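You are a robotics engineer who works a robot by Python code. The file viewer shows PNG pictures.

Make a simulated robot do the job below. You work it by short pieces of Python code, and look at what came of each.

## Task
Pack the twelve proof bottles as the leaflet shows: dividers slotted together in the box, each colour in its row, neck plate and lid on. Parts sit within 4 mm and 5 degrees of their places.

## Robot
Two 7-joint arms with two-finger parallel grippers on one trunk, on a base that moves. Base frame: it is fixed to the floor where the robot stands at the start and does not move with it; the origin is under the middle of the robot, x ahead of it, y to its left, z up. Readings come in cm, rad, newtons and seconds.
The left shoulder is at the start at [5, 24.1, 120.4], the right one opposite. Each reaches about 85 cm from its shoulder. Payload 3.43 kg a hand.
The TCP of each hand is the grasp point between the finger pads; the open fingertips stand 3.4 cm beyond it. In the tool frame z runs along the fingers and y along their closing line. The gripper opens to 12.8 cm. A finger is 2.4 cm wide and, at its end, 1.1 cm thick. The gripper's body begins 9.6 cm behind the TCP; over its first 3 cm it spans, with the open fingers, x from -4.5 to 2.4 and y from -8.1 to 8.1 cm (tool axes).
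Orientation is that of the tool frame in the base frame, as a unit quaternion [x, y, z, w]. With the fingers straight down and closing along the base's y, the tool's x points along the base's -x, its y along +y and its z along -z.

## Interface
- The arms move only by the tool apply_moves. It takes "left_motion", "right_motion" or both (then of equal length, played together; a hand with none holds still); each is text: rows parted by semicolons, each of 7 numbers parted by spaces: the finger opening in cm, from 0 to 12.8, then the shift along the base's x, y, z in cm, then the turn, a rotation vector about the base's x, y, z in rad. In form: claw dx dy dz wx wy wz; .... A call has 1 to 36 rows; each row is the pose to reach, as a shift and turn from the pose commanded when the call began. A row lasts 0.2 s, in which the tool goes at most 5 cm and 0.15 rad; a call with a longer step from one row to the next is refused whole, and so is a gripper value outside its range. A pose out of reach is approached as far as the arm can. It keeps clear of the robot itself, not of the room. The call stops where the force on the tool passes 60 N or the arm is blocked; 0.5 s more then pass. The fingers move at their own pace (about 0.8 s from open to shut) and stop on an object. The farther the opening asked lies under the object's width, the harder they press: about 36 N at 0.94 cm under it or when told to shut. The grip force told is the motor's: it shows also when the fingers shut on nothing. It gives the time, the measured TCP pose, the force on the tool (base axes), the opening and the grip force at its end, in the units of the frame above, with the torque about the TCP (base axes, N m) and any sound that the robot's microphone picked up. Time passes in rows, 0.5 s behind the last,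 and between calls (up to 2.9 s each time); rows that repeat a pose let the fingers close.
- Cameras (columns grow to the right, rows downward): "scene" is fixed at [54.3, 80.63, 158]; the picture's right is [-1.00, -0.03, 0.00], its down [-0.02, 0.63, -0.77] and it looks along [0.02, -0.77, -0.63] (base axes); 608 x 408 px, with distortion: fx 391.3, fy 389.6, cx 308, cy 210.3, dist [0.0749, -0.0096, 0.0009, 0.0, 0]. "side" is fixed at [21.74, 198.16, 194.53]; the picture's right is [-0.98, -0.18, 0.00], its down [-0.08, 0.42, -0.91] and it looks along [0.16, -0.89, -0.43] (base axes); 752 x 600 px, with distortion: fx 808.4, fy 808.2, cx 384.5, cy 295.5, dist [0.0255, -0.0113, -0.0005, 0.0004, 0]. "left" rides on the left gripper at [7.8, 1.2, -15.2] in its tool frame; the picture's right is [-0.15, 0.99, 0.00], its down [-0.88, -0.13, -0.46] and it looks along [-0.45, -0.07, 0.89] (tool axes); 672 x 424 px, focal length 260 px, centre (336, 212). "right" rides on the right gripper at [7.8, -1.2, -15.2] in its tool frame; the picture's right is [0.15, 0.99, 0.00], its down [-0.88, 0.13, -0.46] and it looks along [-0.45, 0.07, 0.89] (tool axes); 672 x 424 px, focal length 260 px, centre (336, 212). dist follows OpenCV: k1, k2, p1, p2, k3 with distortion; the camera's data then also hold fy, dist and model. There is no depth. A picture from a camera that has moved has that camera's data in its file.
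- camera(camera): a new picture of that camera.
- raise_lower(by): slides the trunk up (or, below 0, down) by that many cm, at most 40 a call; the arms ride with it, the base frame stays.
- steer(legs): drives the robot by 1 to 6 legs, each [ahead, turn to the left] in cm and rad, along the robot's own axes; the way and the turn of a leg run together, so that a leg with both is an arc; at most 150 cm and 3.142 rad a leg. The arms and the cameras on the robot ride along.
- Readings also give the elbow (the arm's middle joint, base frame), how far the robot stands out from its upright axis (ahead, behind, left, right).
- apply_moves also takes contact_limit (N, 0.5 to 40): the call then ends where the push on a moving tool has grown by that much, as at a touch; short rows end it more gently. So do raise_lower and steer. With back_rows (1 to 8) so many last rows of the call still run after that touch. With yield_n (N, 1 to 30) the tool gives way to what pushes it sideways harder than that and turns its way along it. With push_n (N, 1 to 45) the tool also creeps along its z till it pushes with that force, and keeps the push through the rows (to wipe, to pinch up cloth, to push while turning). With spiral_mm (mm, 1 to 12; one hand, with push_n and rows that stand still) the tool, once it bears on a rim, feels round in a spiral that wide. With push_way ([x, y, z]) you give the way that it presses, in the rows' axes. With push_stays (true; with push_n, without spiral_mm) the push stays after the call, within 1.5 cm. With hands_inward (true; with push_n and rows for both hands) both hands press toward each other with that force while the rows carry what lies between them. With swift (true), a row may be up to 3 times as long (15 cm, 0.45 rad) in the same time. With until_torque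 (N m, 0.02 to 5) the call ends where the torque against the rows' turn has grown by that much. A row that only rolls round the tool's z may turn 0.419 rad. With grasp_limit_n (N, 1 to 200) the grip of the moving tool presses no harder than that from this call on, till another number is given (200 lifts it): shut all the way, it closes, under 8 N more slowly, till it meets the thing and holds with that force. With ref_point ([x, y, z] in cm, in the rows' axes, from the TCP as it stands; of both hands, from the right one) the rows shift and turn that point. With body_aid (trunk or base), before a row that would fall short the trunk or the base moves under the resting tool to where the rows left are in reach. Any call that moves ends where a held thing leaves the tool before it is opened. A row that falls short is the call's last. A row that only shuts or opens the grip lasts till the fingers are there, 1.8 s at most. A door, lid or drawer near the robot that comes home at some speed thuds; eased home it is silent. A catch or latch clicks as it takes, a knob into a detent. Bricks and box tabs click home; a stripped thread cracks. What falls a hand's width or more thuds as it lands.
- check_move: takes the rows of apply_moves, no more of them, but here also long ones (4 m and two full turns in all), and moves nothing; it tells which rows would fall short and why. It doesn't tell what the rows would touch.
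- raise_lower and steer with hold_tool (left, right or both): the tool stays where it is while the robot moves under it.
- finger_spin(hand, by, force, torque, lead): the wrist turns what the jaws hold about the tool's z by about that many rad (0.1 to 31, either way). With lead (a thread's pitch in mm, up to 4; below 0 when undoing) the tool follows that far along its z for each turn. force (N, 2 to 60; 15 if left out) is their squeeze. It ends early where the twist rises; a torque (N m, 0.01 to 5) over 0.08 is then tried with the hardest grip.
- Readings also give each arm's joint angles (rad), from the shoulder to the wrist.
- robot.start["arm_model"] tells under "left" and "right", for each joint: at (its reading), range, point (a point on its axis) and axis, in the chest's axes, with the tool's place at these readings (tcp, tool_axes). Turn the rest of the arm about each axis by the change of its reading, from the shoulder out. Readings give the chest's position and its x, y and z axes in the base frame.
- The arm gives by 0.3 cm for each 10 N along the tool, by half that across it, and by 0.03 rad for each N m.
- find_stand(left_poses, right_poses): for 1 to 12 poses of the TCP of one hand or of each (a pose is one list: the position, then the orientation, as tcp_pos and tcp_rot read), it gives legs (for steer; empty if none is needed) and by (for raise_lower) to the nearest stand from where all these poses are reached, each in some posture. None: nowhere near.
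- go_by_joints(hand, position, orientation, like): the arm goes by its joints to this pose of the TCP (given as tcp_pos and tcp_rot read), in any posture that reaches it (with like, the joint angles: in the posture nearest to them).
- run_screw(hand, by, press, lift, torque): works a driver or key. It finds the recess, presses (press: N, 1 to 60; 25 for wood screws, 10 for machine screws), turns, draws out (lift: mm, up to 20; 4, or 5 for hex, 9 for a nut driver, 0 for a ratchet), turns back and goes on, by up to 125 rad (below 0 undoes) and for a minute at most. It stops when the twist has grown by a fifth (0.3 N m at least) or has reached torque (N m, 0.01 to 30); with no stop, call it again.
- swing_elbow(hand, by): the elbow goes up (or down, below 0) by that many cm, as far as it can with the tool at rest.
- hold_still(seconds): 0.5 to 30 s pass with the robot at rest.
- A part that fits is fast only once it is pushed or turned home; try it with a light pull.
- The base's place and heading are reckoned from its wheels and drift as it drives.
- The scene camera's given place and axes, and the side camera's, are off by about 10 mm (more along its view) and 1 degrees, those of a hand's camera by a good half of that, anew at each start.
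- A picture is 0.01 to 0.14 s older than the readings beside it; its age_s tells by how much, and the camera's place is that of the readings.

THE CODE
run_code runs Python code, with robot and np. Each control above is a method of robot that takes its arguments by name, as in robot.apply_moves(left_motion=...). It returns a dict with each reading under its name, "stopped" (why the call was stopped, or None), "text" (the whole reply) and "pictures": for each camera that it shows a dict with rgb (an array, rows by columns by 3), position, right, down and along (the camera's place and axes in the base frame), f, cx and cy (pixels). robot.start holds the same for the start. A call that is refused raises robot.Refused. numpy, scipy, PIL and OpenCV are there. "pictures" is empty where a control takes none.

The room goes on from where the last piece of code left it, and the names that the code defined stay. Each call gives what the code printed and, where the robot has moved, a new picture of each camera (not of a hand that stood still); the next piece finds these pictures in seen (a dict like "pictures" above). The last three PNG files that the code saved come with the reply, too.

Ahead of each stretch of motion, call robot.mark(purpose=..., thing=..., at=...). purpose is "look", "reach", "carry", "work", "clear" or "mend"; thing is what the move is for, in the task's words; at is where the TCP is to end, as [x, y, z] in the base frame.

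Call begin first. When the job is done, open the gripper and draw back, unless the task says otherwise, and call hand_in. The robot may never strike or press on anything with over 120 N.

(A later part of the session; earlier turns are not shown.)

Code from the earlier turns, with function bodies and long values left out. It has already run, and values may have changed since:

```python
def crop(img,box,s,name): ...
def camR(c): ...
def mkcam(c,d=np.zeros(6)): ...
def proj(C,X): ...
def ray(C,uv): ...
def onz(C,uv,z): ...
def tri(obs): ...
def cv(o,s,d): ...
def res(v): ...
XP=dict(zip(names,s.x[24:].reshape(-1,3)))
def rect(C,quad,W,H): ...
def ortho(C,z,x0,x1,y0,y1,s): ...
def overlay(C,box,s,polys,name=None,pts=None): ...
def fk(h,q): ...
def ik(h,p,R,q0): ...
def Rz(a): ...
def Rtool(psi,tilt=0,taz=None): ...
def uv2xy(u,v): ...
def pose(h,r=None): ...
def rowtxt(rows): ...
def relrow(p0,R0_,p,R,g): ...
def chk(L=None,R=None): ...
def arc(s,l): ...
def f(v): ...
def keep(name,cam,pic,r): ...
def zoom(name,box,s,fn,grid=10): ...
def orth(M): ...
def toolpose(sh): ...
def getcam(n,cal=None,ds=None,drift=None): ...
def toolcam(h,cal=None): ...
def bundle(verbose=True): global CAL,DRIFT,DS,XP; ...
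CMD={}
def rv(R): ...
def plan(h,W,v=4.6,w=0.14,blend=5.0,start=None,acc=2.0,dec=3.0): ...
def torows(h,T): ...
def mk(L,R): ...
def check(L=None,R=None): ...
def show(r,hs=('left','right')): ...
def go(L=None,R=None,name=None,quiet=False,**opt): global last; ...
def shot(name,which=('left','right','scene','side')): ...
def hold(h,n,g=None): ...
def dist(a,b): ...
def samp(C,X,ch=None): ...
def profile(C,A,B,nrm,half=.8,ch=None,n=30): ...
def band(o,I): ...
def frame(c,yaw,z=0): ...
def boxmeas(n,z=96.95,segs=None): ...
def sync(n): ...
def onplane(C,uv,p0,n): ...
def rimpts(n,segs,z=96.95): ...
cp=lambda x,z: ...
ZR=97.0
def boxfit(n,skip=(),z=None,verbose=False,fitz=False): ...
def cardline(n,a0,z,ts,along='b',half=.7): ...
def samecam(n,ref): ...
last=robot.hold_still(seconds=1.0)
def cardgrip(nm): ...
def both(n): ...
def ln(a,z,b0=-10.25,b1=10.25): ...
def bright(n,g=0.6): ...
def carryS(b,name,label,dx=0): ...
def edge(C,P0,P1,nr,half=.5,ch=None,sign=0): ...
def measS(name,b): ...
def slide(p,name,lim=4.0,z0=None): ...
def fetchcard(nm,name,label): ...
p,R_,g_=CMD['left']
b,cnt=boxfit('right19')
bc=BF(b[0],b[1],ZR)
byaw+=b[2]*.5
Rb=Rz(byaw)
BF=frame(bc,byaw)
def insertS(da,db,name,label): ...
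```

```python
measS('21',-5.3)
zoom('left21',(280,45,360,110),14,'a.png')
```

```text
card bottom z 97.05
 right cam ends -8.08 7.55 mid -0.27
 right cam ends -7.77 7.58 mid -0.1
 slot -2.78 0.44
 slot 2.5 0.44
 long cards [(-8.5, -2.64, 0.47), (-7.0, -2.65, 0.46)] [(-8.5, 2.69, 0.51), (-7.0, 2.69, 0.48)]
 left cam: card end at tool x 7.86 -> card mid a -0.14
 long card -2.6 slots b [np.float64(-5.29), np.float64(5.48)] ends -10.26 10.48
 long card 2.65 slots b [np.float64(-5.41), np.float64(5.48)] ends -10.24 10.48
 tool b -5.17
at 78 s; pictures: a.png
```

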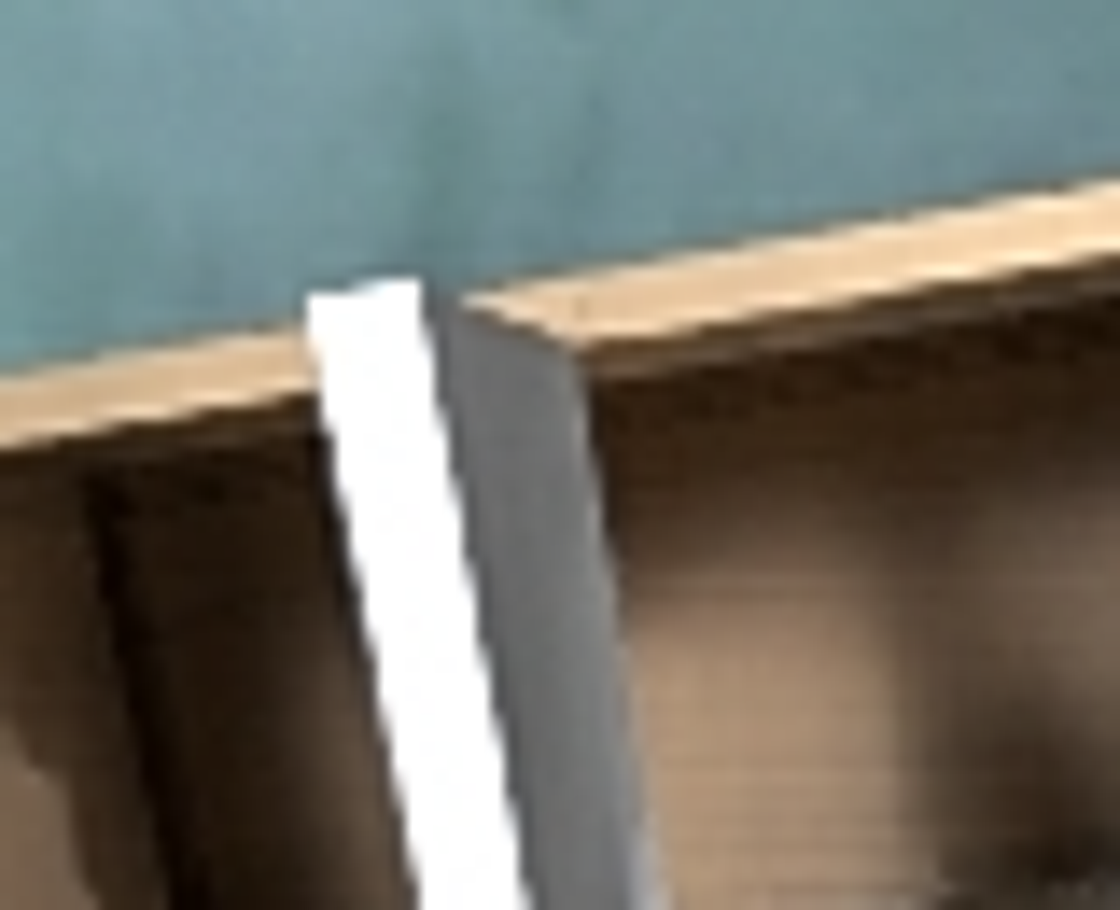

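```python
p0,R_,_=CMD['left']; p=p0+Rb@[.13,-.02,0]
robot.mark(purpose='work',thing='second short divider',at=[float(p[0]),float(p[1]),96.1])
zs=[p0[2]+.15,p0[2]+.1]+[p0[2]-d for d in(.1,.35,.6,.9,1.2,1.6,2.0)]; zs+=list(np.arange(zs[-1]-.5,96.6,-.5))+[96.45,96.3,96.15,96.0,95.85,95.7]
T=[(np.array([p[0],p[1],z]),R_,0) for z in zs]; T[0]=((p0+p)/2+[0,0,.15],R_,0)
go(T,contact_limit=3.5,name='22'); samecam('right22','right2')
CMD['left']=(np.array([p[0],p[1],CMD['left'][0][2]]),R_,0)
print(len(T),boxfit('right22'))
zoom('right22',(360,10,620,240),5,'b.png')
```

```text
t 85.1 stopped: stopped in row 33 (left hand): the force on the tool changed by as much as was asked; the commanded pose now lies on the row's line, as far along as the tool got
  left [ 47.35 -34.73  96.06] err [0. 0. 0.] [-0.11  0.02  0.19] F [-0.8, -0.3, 1.6] M [0.05, -0.08, 0.01] w 0.26 36.4 q [1.747, -0.244, -1.737, 1.501, 1.759, -1.375, 1.614]
  | left joints allow a turn about the tool's z of: [4.538, -1.396]
  | stopped in row 33 (left hand): the force on the tool changed by as much as was asked; the commanded pose now lies on the row's line, as far along as the tool got
33 (array([-0.05, -0.02, -0.22]), {'near': 13, 'far': 13, 'right': 9, 'left': 0})
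at 85 s; pictures: scene, left, side, b.png
```

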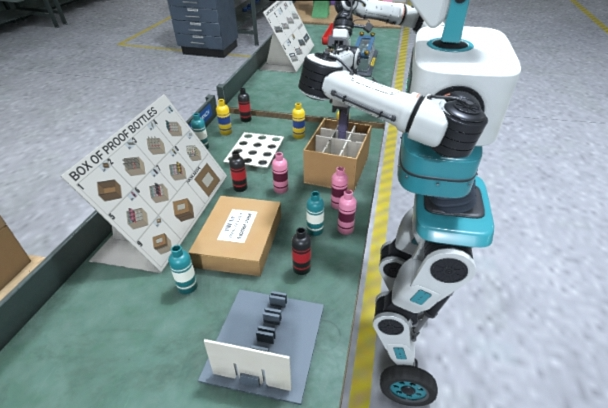

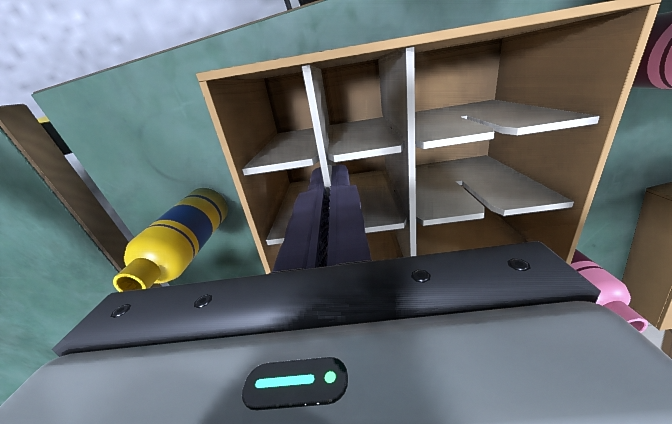

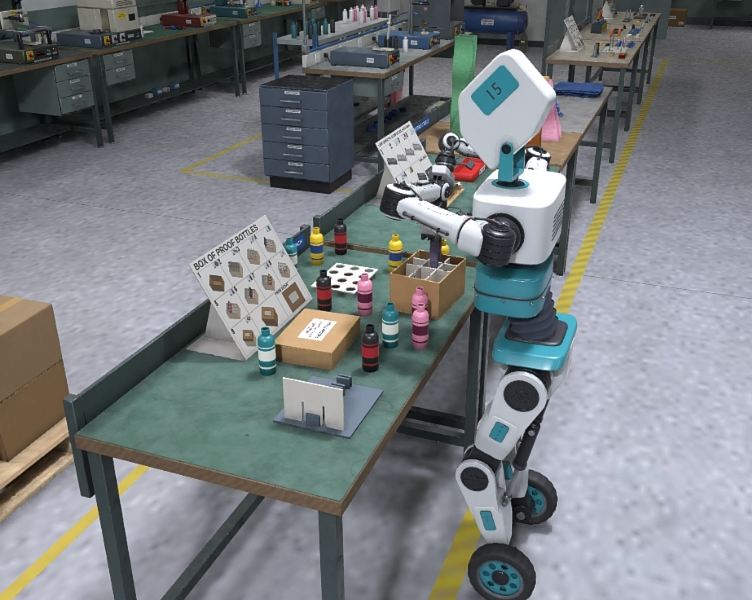

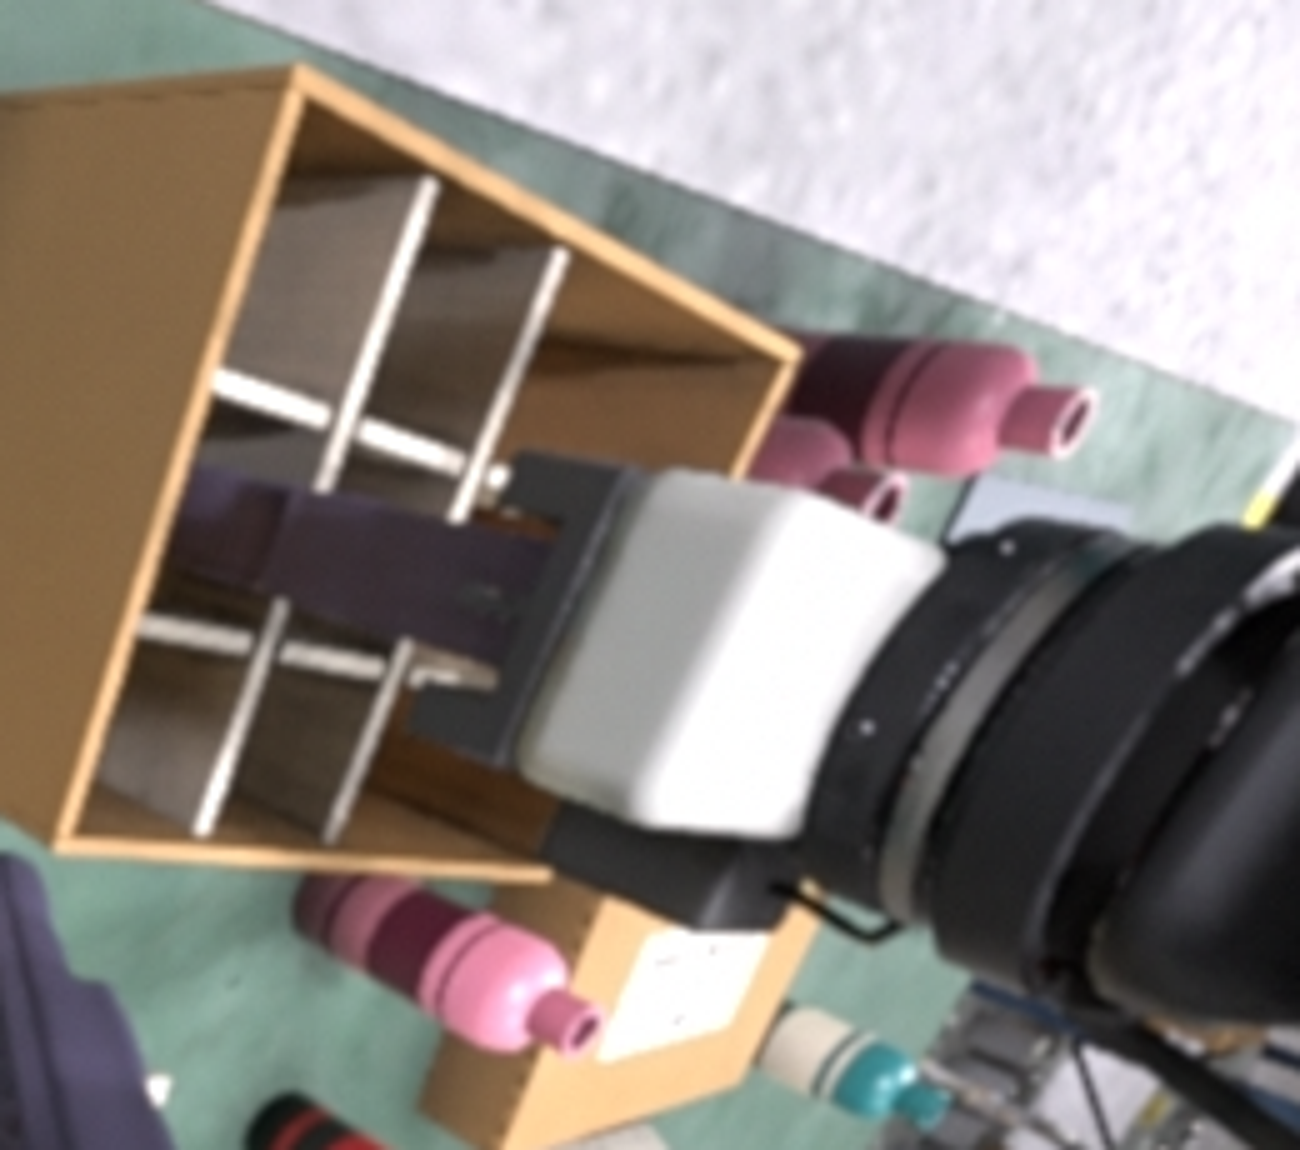

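```python
p,R_,g_=CMD['left']; print(np.array(last['left_tcp_pos'])-p); CMD['left']=(p+[.12,.04,0],R_,g_)
fetchcard('S3','23','third short divider')
b,cnt=boxfit('right23'); print(b,cnt)
bc=BF(b[0],b[1],ZR); byaw+=b[2]*.5; Rb=Rz(byaw); BF=frame(bc,byaw); psiS=180+byaw; psiL=90+byaw
carryS(5.3,'24','third short divider',dx=0)
measS('24',5.3)
```

```text
[0.04 0.08 0.  ]
30 every row is in reach
t 92.5 stopped: None
  left [66.58 43.45 96.22] err [-0.09  0.03  0.02] [-0.02 -0.23  0.15] F [-0.5, 0.0, 0.1] M [-0.01, -0.01, 0.01] w 0.26 35.7 q [1.524, 1.525, -1.538, 1.227, 1.576, -1.555, -0.297]
  | left joints allow a turn about the tool's z of: [2.618, -3.316]
[-0.06 -0.03 -0.24] {'near': 13, 'far': 11, 'right': 9, 'left': 0}
23 every row is in reach
t 97.4 stopped: None
  left [ 50.1  -24.37 108.48] err [-0.22  0.12  0.08] [-0.11  0.02  0.2 ] F [-0.1, 1.2, 0.2] M [0.04, -0.01, 0.01] w 0.26 35.9 q [1.85, 0.122, -1.454, 1.792, 1.873, -1.649, 1.599]
  | left joints allow a turn about the tool's z of: [4.538, -2.094]
[-0.04 -0.15  0.02] {'near': 13, 'far': 7, 'right': 9, 'left': 9} (array([ 0.01, -0.01, -0.15]), {'near': 11, 'far': 11, 'right': 9, 'left': 0})
tool in box [-0.13  5.55 11.52] [-0.11 -0.09  0.24]
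card bottom z 97.72
 right cam ends -7.45 7.76 mid 0.16
 right cam ends -7.55 7.68 mid 0.07
 slot -2.84 0.19
 slot 2.2 0.51
 long cards [(-8.5, -2.67, 0.51), (-7.0, -2.67, 0.51)] [(-8.5, 2.64, 0.54), (-7.0, 2.64, 0.54)]
 left cam: card end at tool x 7.46 -> card mid a 0.06
 long card -2.6 slots b [np.float64(-5.43), np.float64(5.19)] ends -10.37 10.24
 long card 2.65 slots b [np.float64(-5.4), np.float64(5.21)] ends -10.37 10.29
 tool b 5.55
at 97 s; pictures: scene, left, side, a.png, b.png
```

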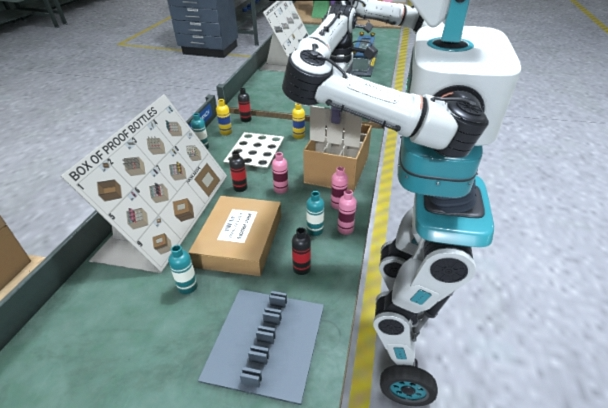

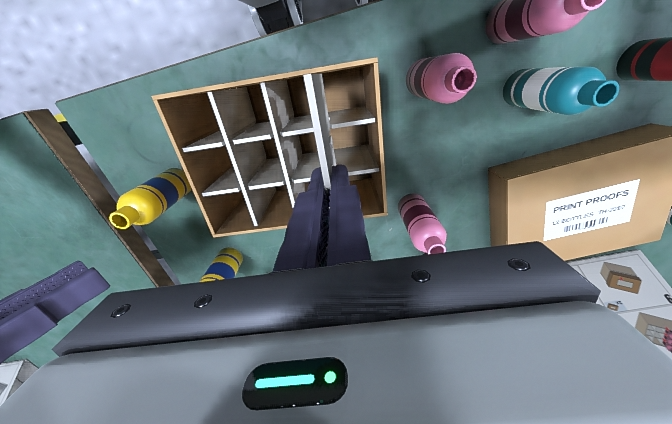

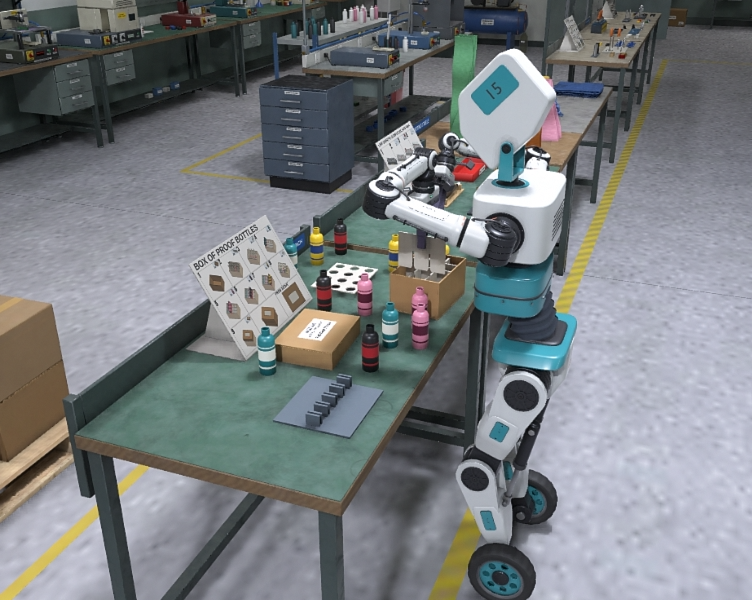

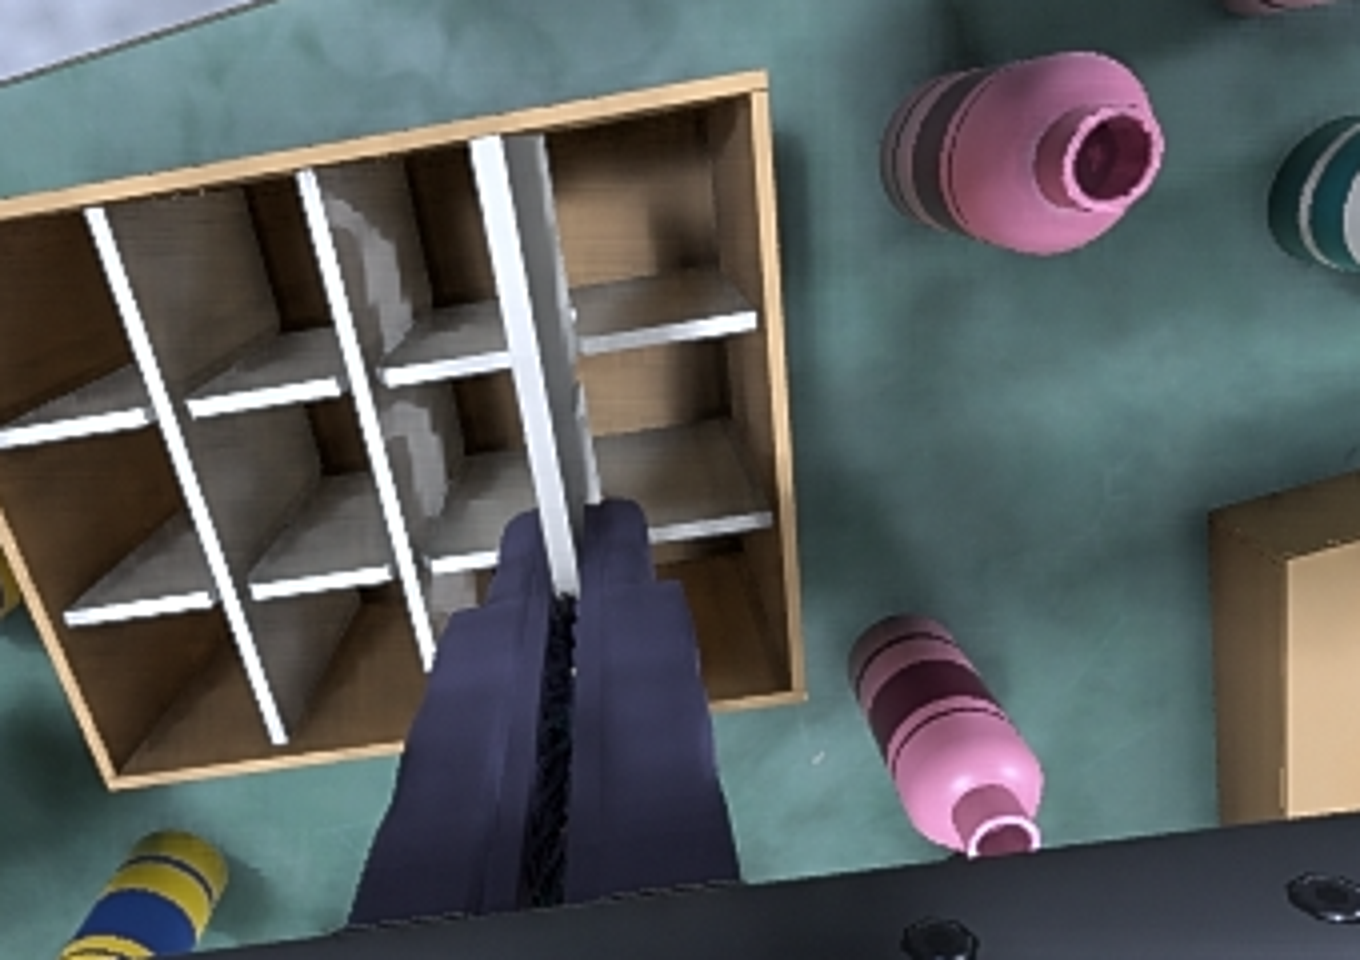

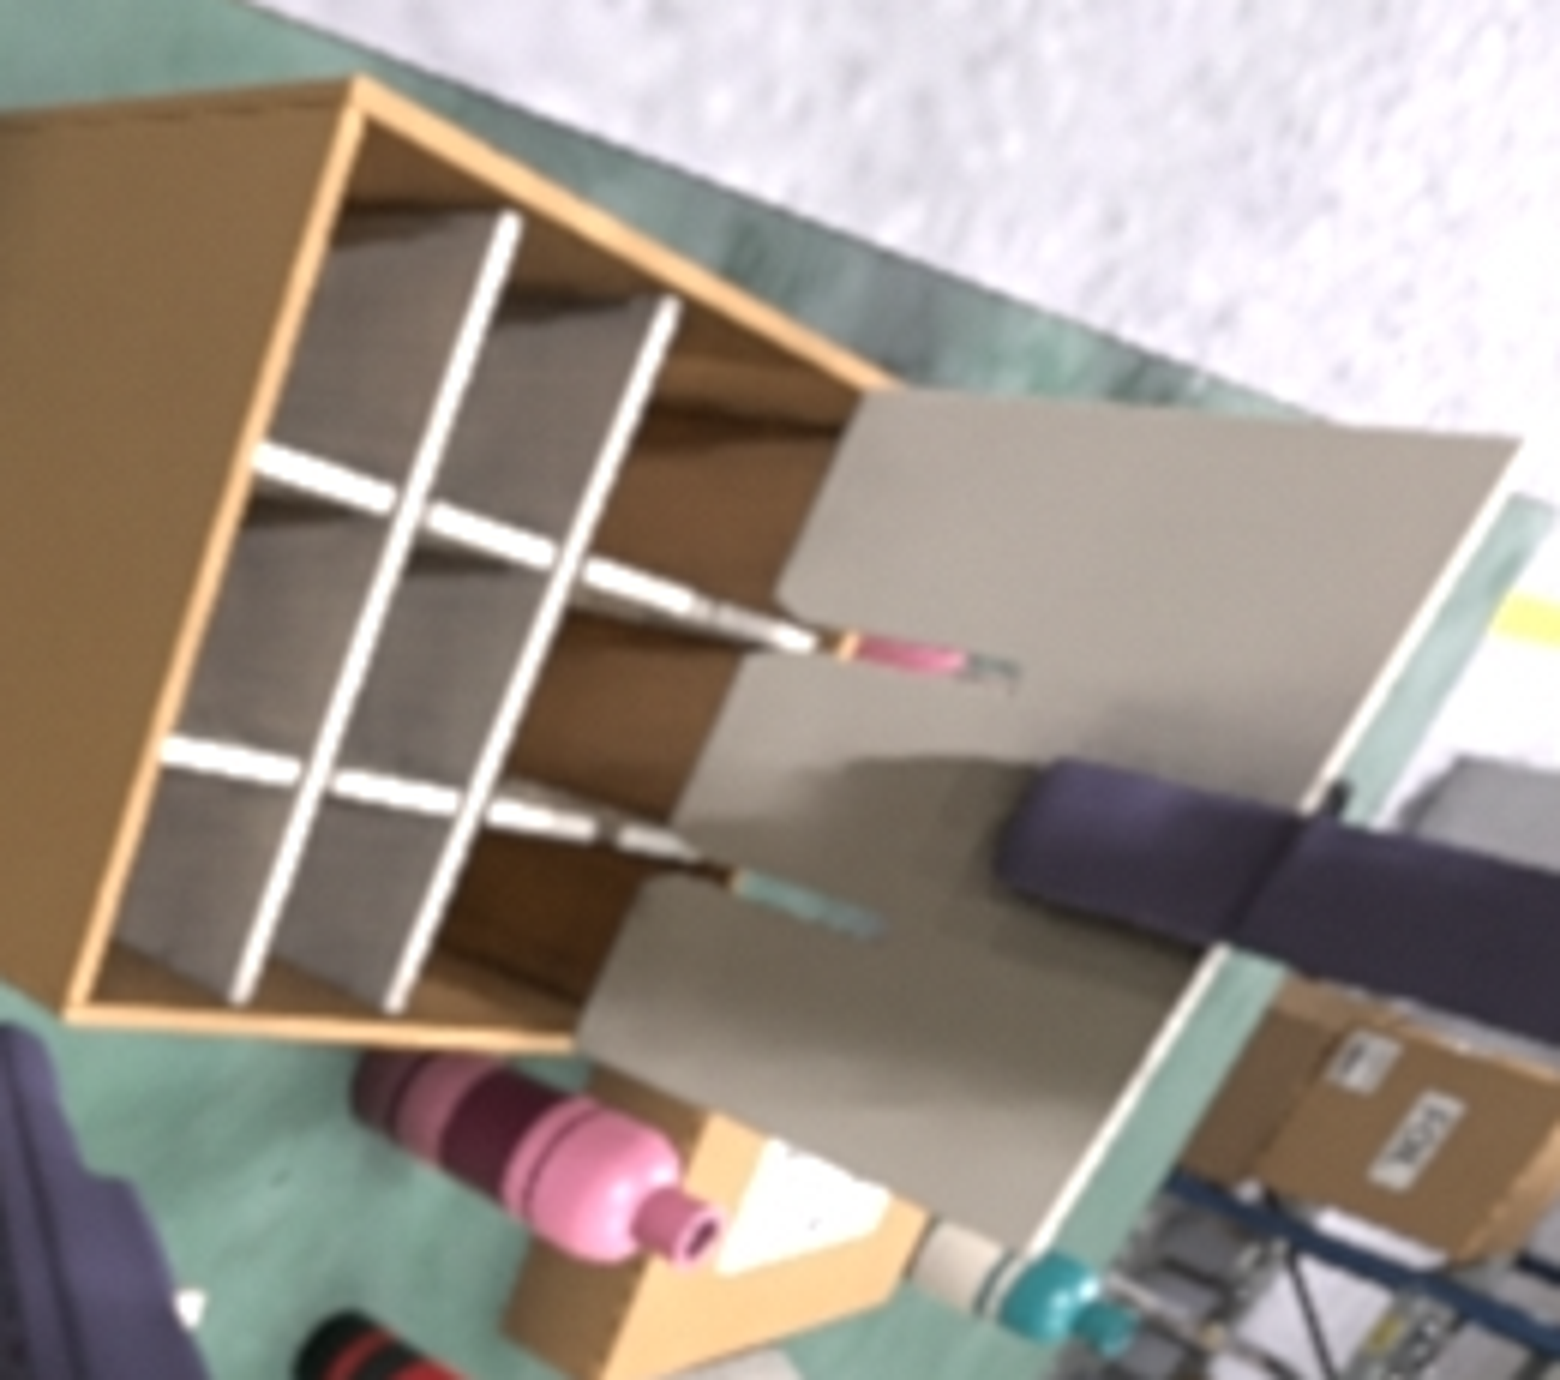

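```python
p0,R0c,_=CMD['left']; p=p0+Rb@[-.08,-.23,0]; R_=Rz(-.18)@R0c
robot.mark(purpose='work',thing='third short divider',at=[float(p[0]),float(p[1]),96.1])
zs=[p0[2]-d for d in(0.05,.2,.45,.75,1.05,1.4,1.8,2.2)]; zs+=list(np.arange(zs[-1]-.5,96.6,-.5))+[96.45,96.3,96.15,96.0,95.85,95.7]
T=[(np.array([p[0],p[1],z]),R_,0) for z in zs]
go(T,contact_limit=3.5,name='25'); samecam('right25','right2')
CMD['left']=(np.array([p[0],p[1],CMD['left'][0][2]]),R_,0)
print(len(T),boxfit('right25'))
zoom('right25',(360,10,620,240),5,'b.png')
```

```text
t 104.8 stopped: stopped in row 33 (left hand): the force on the tool changed by as much as was asked; the commanded pose now lies on the row's line, as far along as the tool got
  left [ 49.99 -24.56  96.18] err [0. 0. 0.] [-0.15 -0.21 -0.09] F [-0.1, 0.1, 1.0] M [0.04, -0.03, 0.02] w 0.26 35.8 q [1.658, 0.108, -1.67, 1.859, 1.625, -1.457, 1.634]
  | left joints allow a turn about the tool's z of: [4.538, -1.396]
  | stopped in row 33 (left hand): the force on the tool changed by as much as was asked; the commanded pose now lies on the row's line, as far along as the tool got
33 (array([ 0.07,  0.03, -0.41]), {'near': 13, 'far': 13, 'right': 9, 'left': 0})
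at 105 s; pictures: scene, left, side, b.png
```

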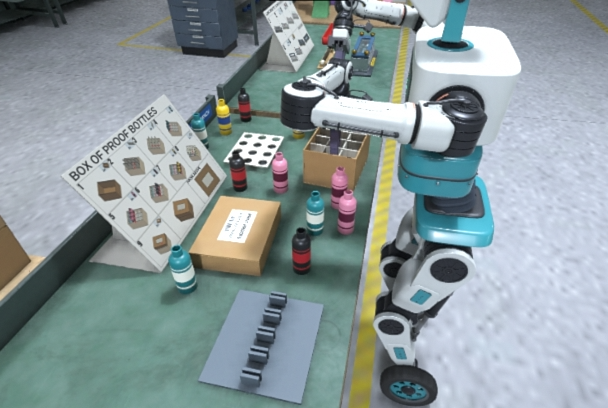

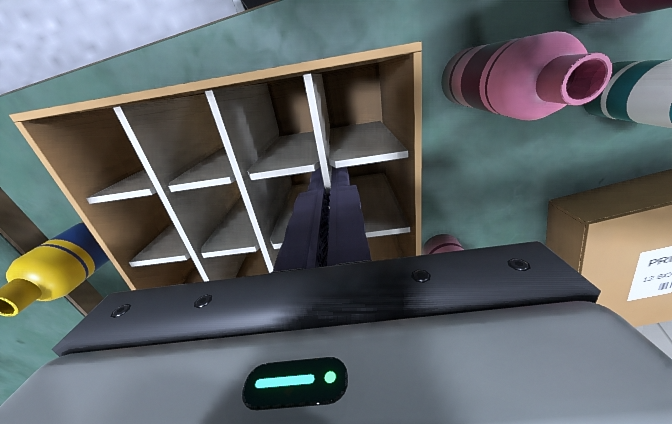

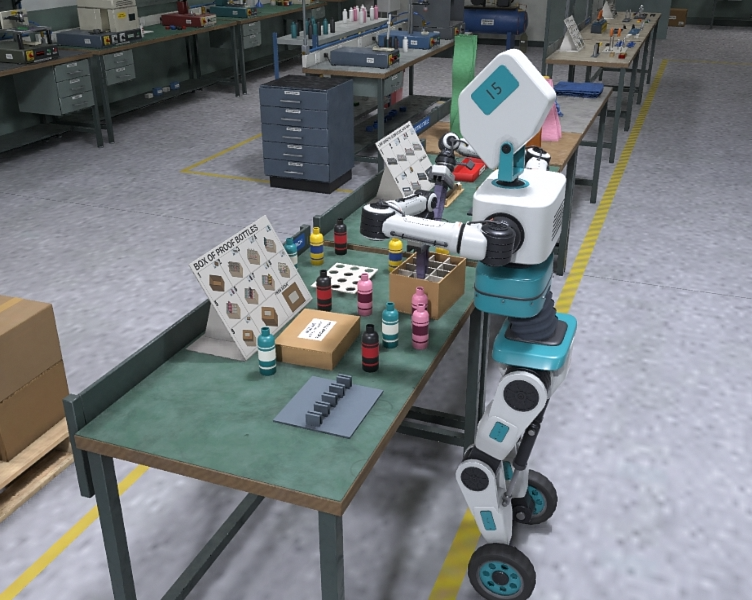

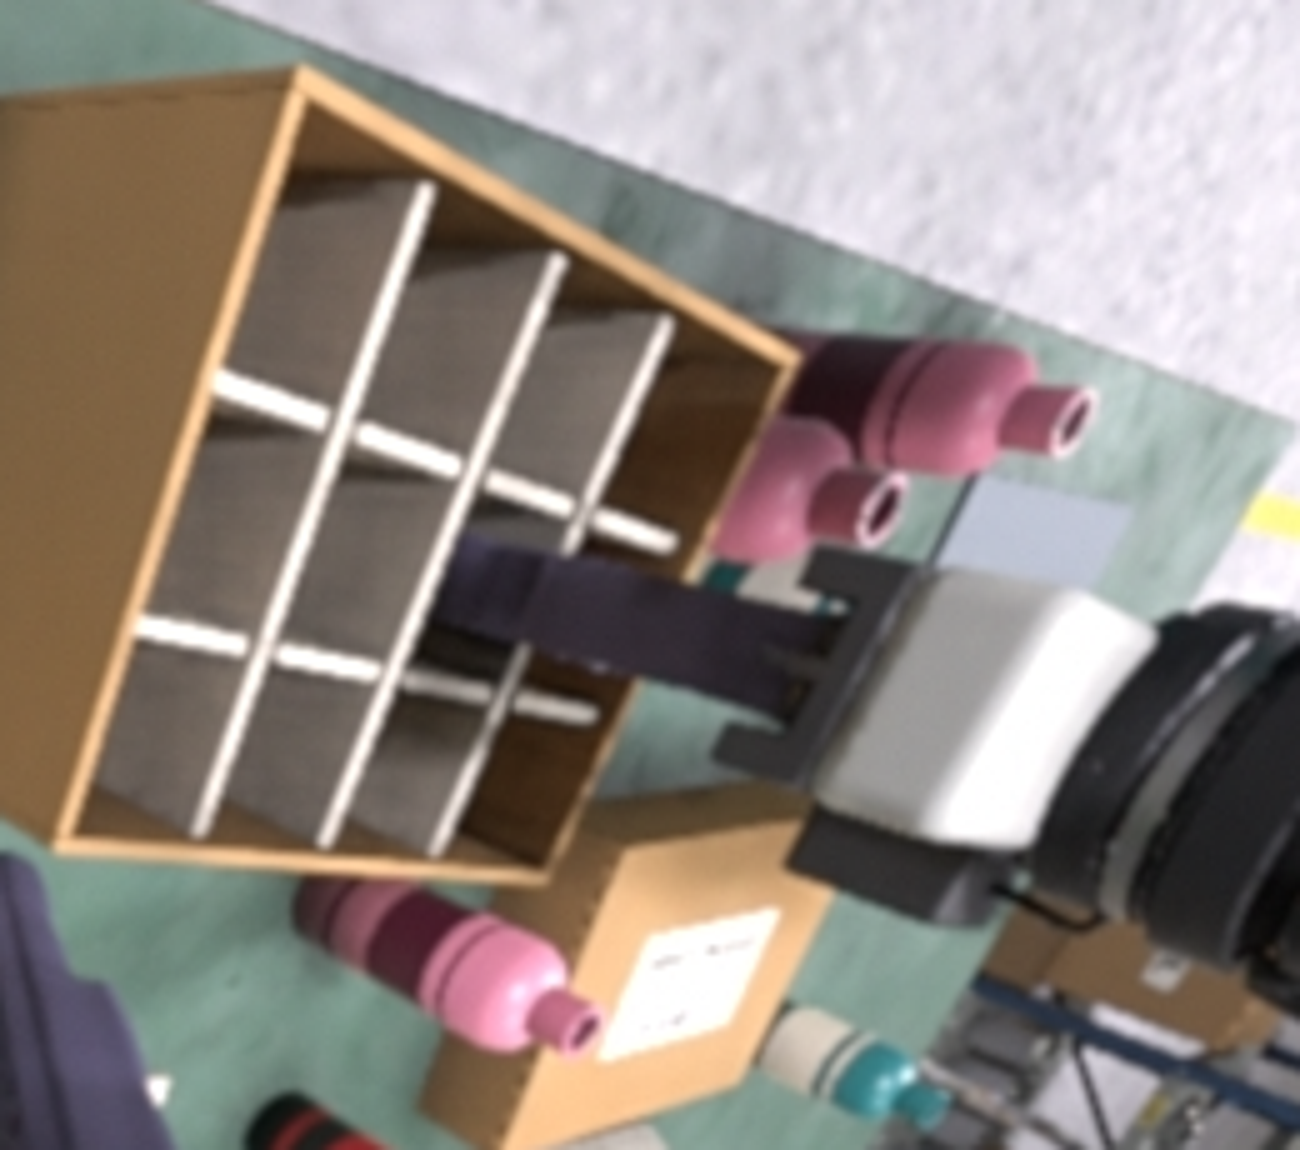

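```python
def circ(c,r,z,n=25): return [np.array([c[0]+r*np.cos(t),c[1]+r*np.sin(t),z]) for t in np.linspace(0,2*np.pi,n)]
def bottle_poly(c,ztop,rn=1.05,rb=2.25,ln_=1.8):
    return [(circ(c,rn,ztop),'yellow'),(circ(c,rn,ztop-ln_),'yellow'),(circ(c,rb,ztop-3.6),'cyan'),(circ(c,rb,ztop-12.7),'cyan')]
overlay(getcam('left2'),(0,100,270,220),6,bottle_poly(XP['t2'],97.78)+bottle_poly(XP['k1'],97.78),'a.png')
overlay(getcam('left1'),(250,10,550,160),5,sum([bottle_poly(XP[k],97.78) for k in('p1','p2','t2','k1')],[]),'b.png')
C=getcam('left9'); overlay(C,(20,110,220,240),7,bottle_poly(XP['k1'],97.78),'c.png')
```

```text
at 105 s; pictures: a.png, b.png, c.png
```

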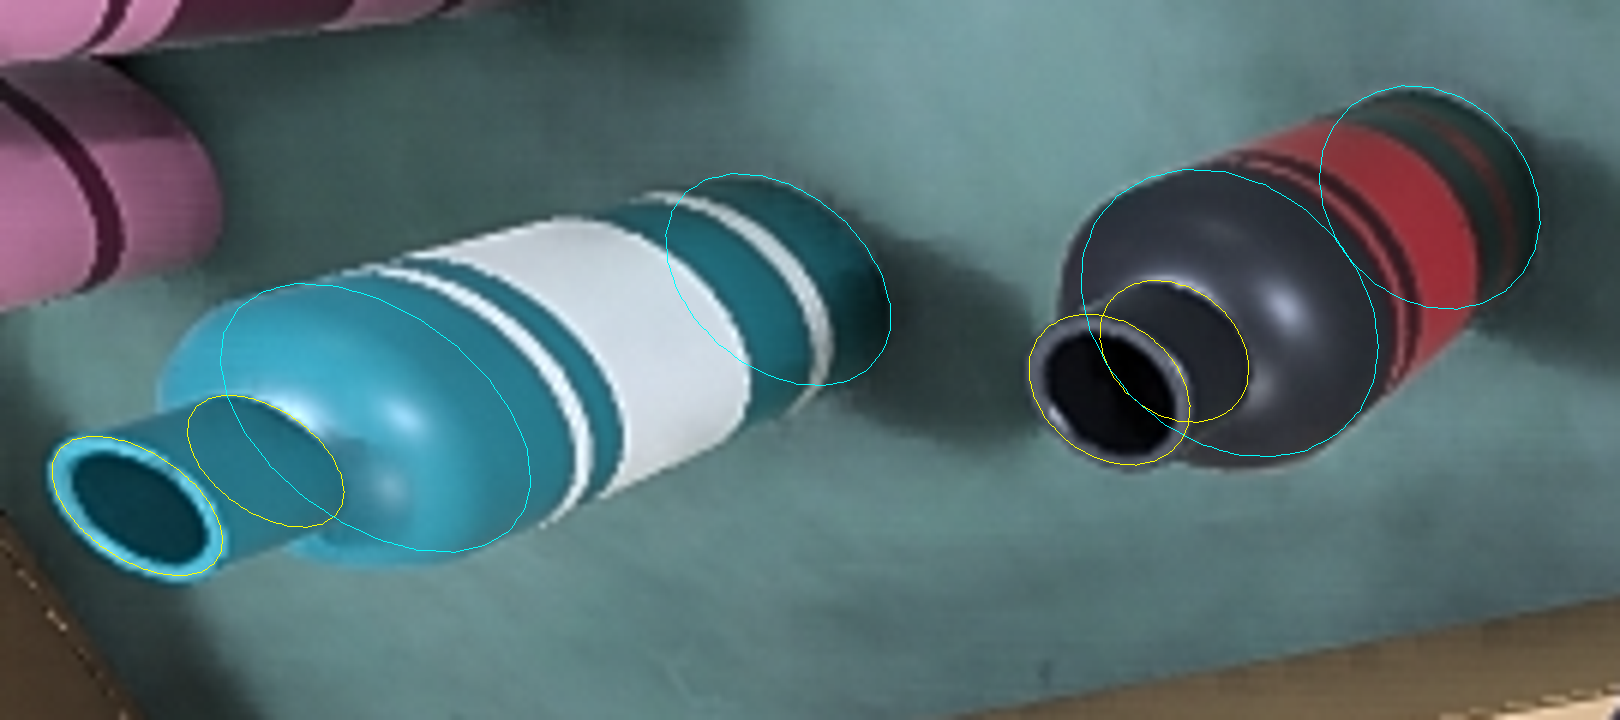

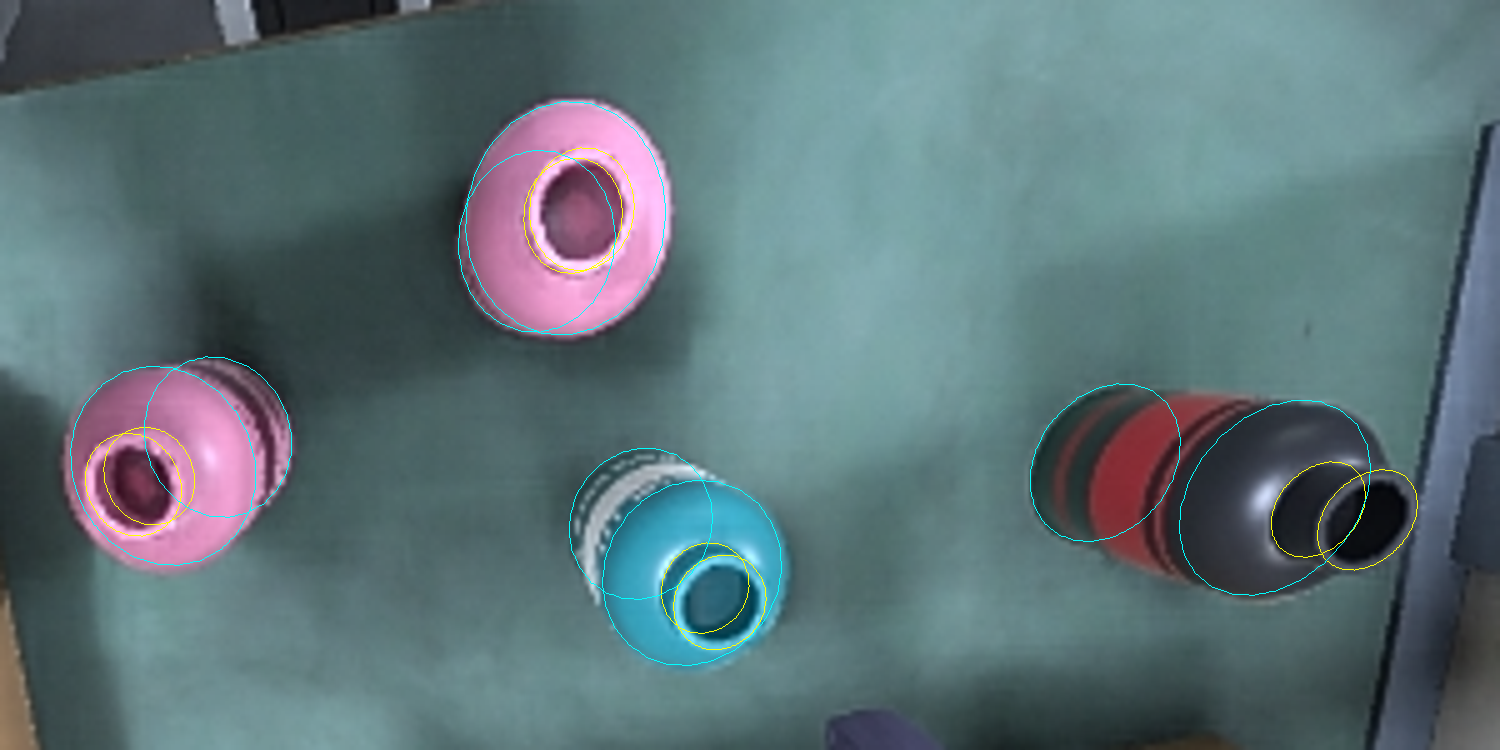

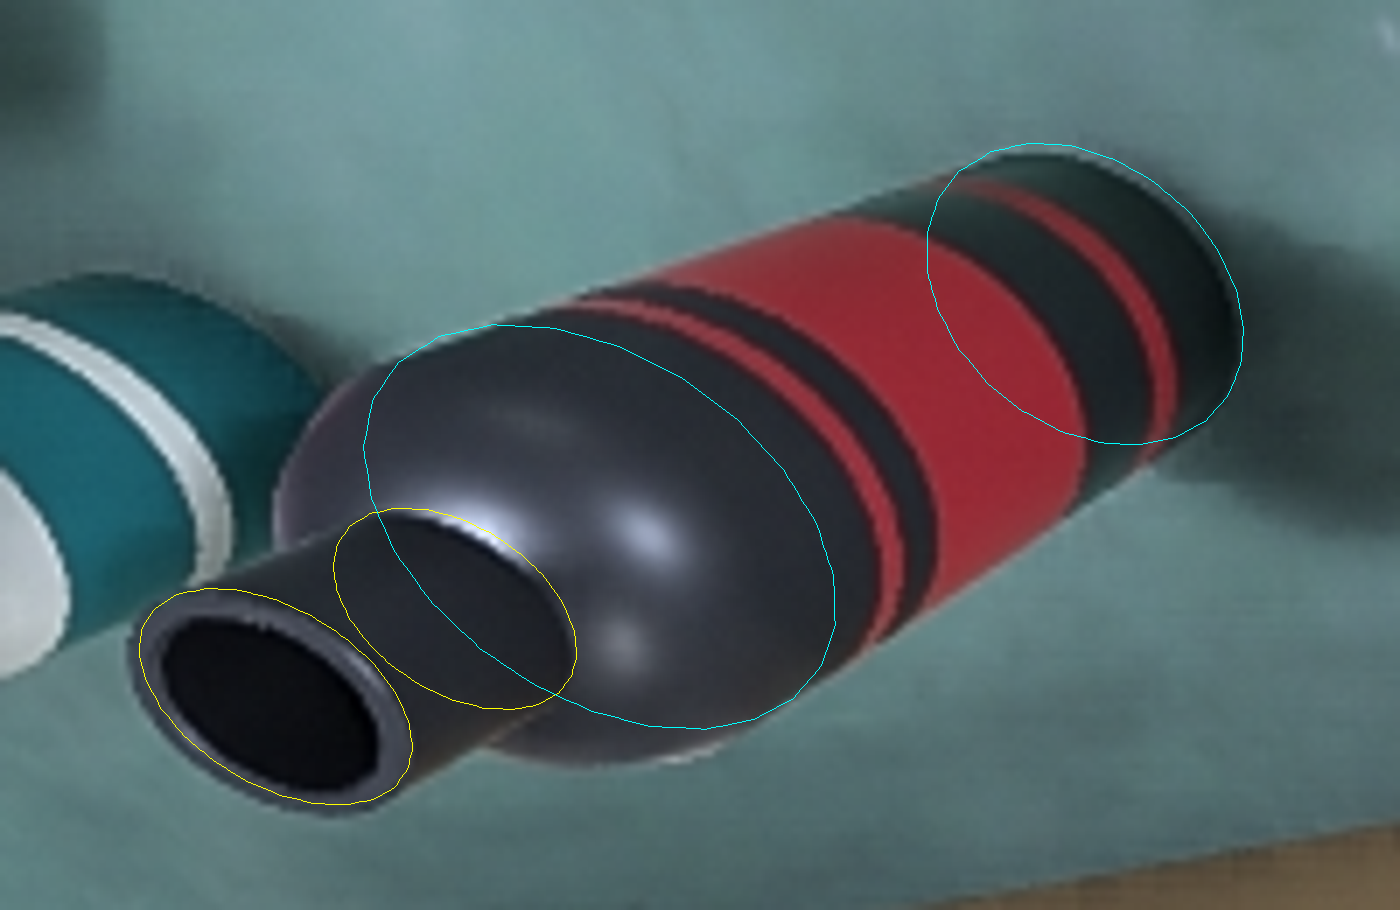

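```python
ZB=97.78
p,R_,g_=CMD['left']; print(np.array(last['left_tcp_pos'])-p); CMD['left']=(p+[-.12,.04,-.08],R_,g_)
p=CMD['left'][0]
g=np.array([XP['t2'][0],XP['t2'][1],ZB-.9+3.4])
T=[(p,R_,1.2),(p,R_,1.8)]+plan('left',[([p[0],p[1],101],None,2.0,3.0),([p[0],p[1],105.5],None,2.8),([g[0],g[1],105.5],Rtool(psiS),3.8),(g,None,3.8,2.2)],blend=2.2,start=(p,R_,1.8))
c=check(T); print(len(T),c); assert c.startswith('every')
robot.mark(purpose='reach',thing='teal bottle',at=[float(x) for x in g])
go(T,name='26'); samecam('right26','right2'); print(boxfit('right26'))
C=getcam('left26')
overlay(C,(256,120,416,280),7,bottle_poly(XP['t2'],ZB,1.1),'a.png')
zoom('right26',(360,10,620,240),5,'b.png')
```

```text
[-0.19  0.12  0.  ]
15 every row is in reach
t 109.2 stopped: None
  left [ 55.6    0.86 100.29] err [ 0.01 -0.    0.01] [-0.32  0.16  0.2 ] F [-0.1, -0.2, -0.2] M [0.02, 0.03, -0.02] w 3.83 0.0 q [1.669, 1.033, -1.538, 2.288, 1.689, -1.621, 1.159]
  | left joints allow a turn about the tool's z of: [4.189, -1.745]
(array([ 0.07,  0.03, -0.43]), {'near': 13, 'far': 13, 'right': 9, 'left': 0})
at 109 s; pictures: scene, left, side, a.png, b.png
```

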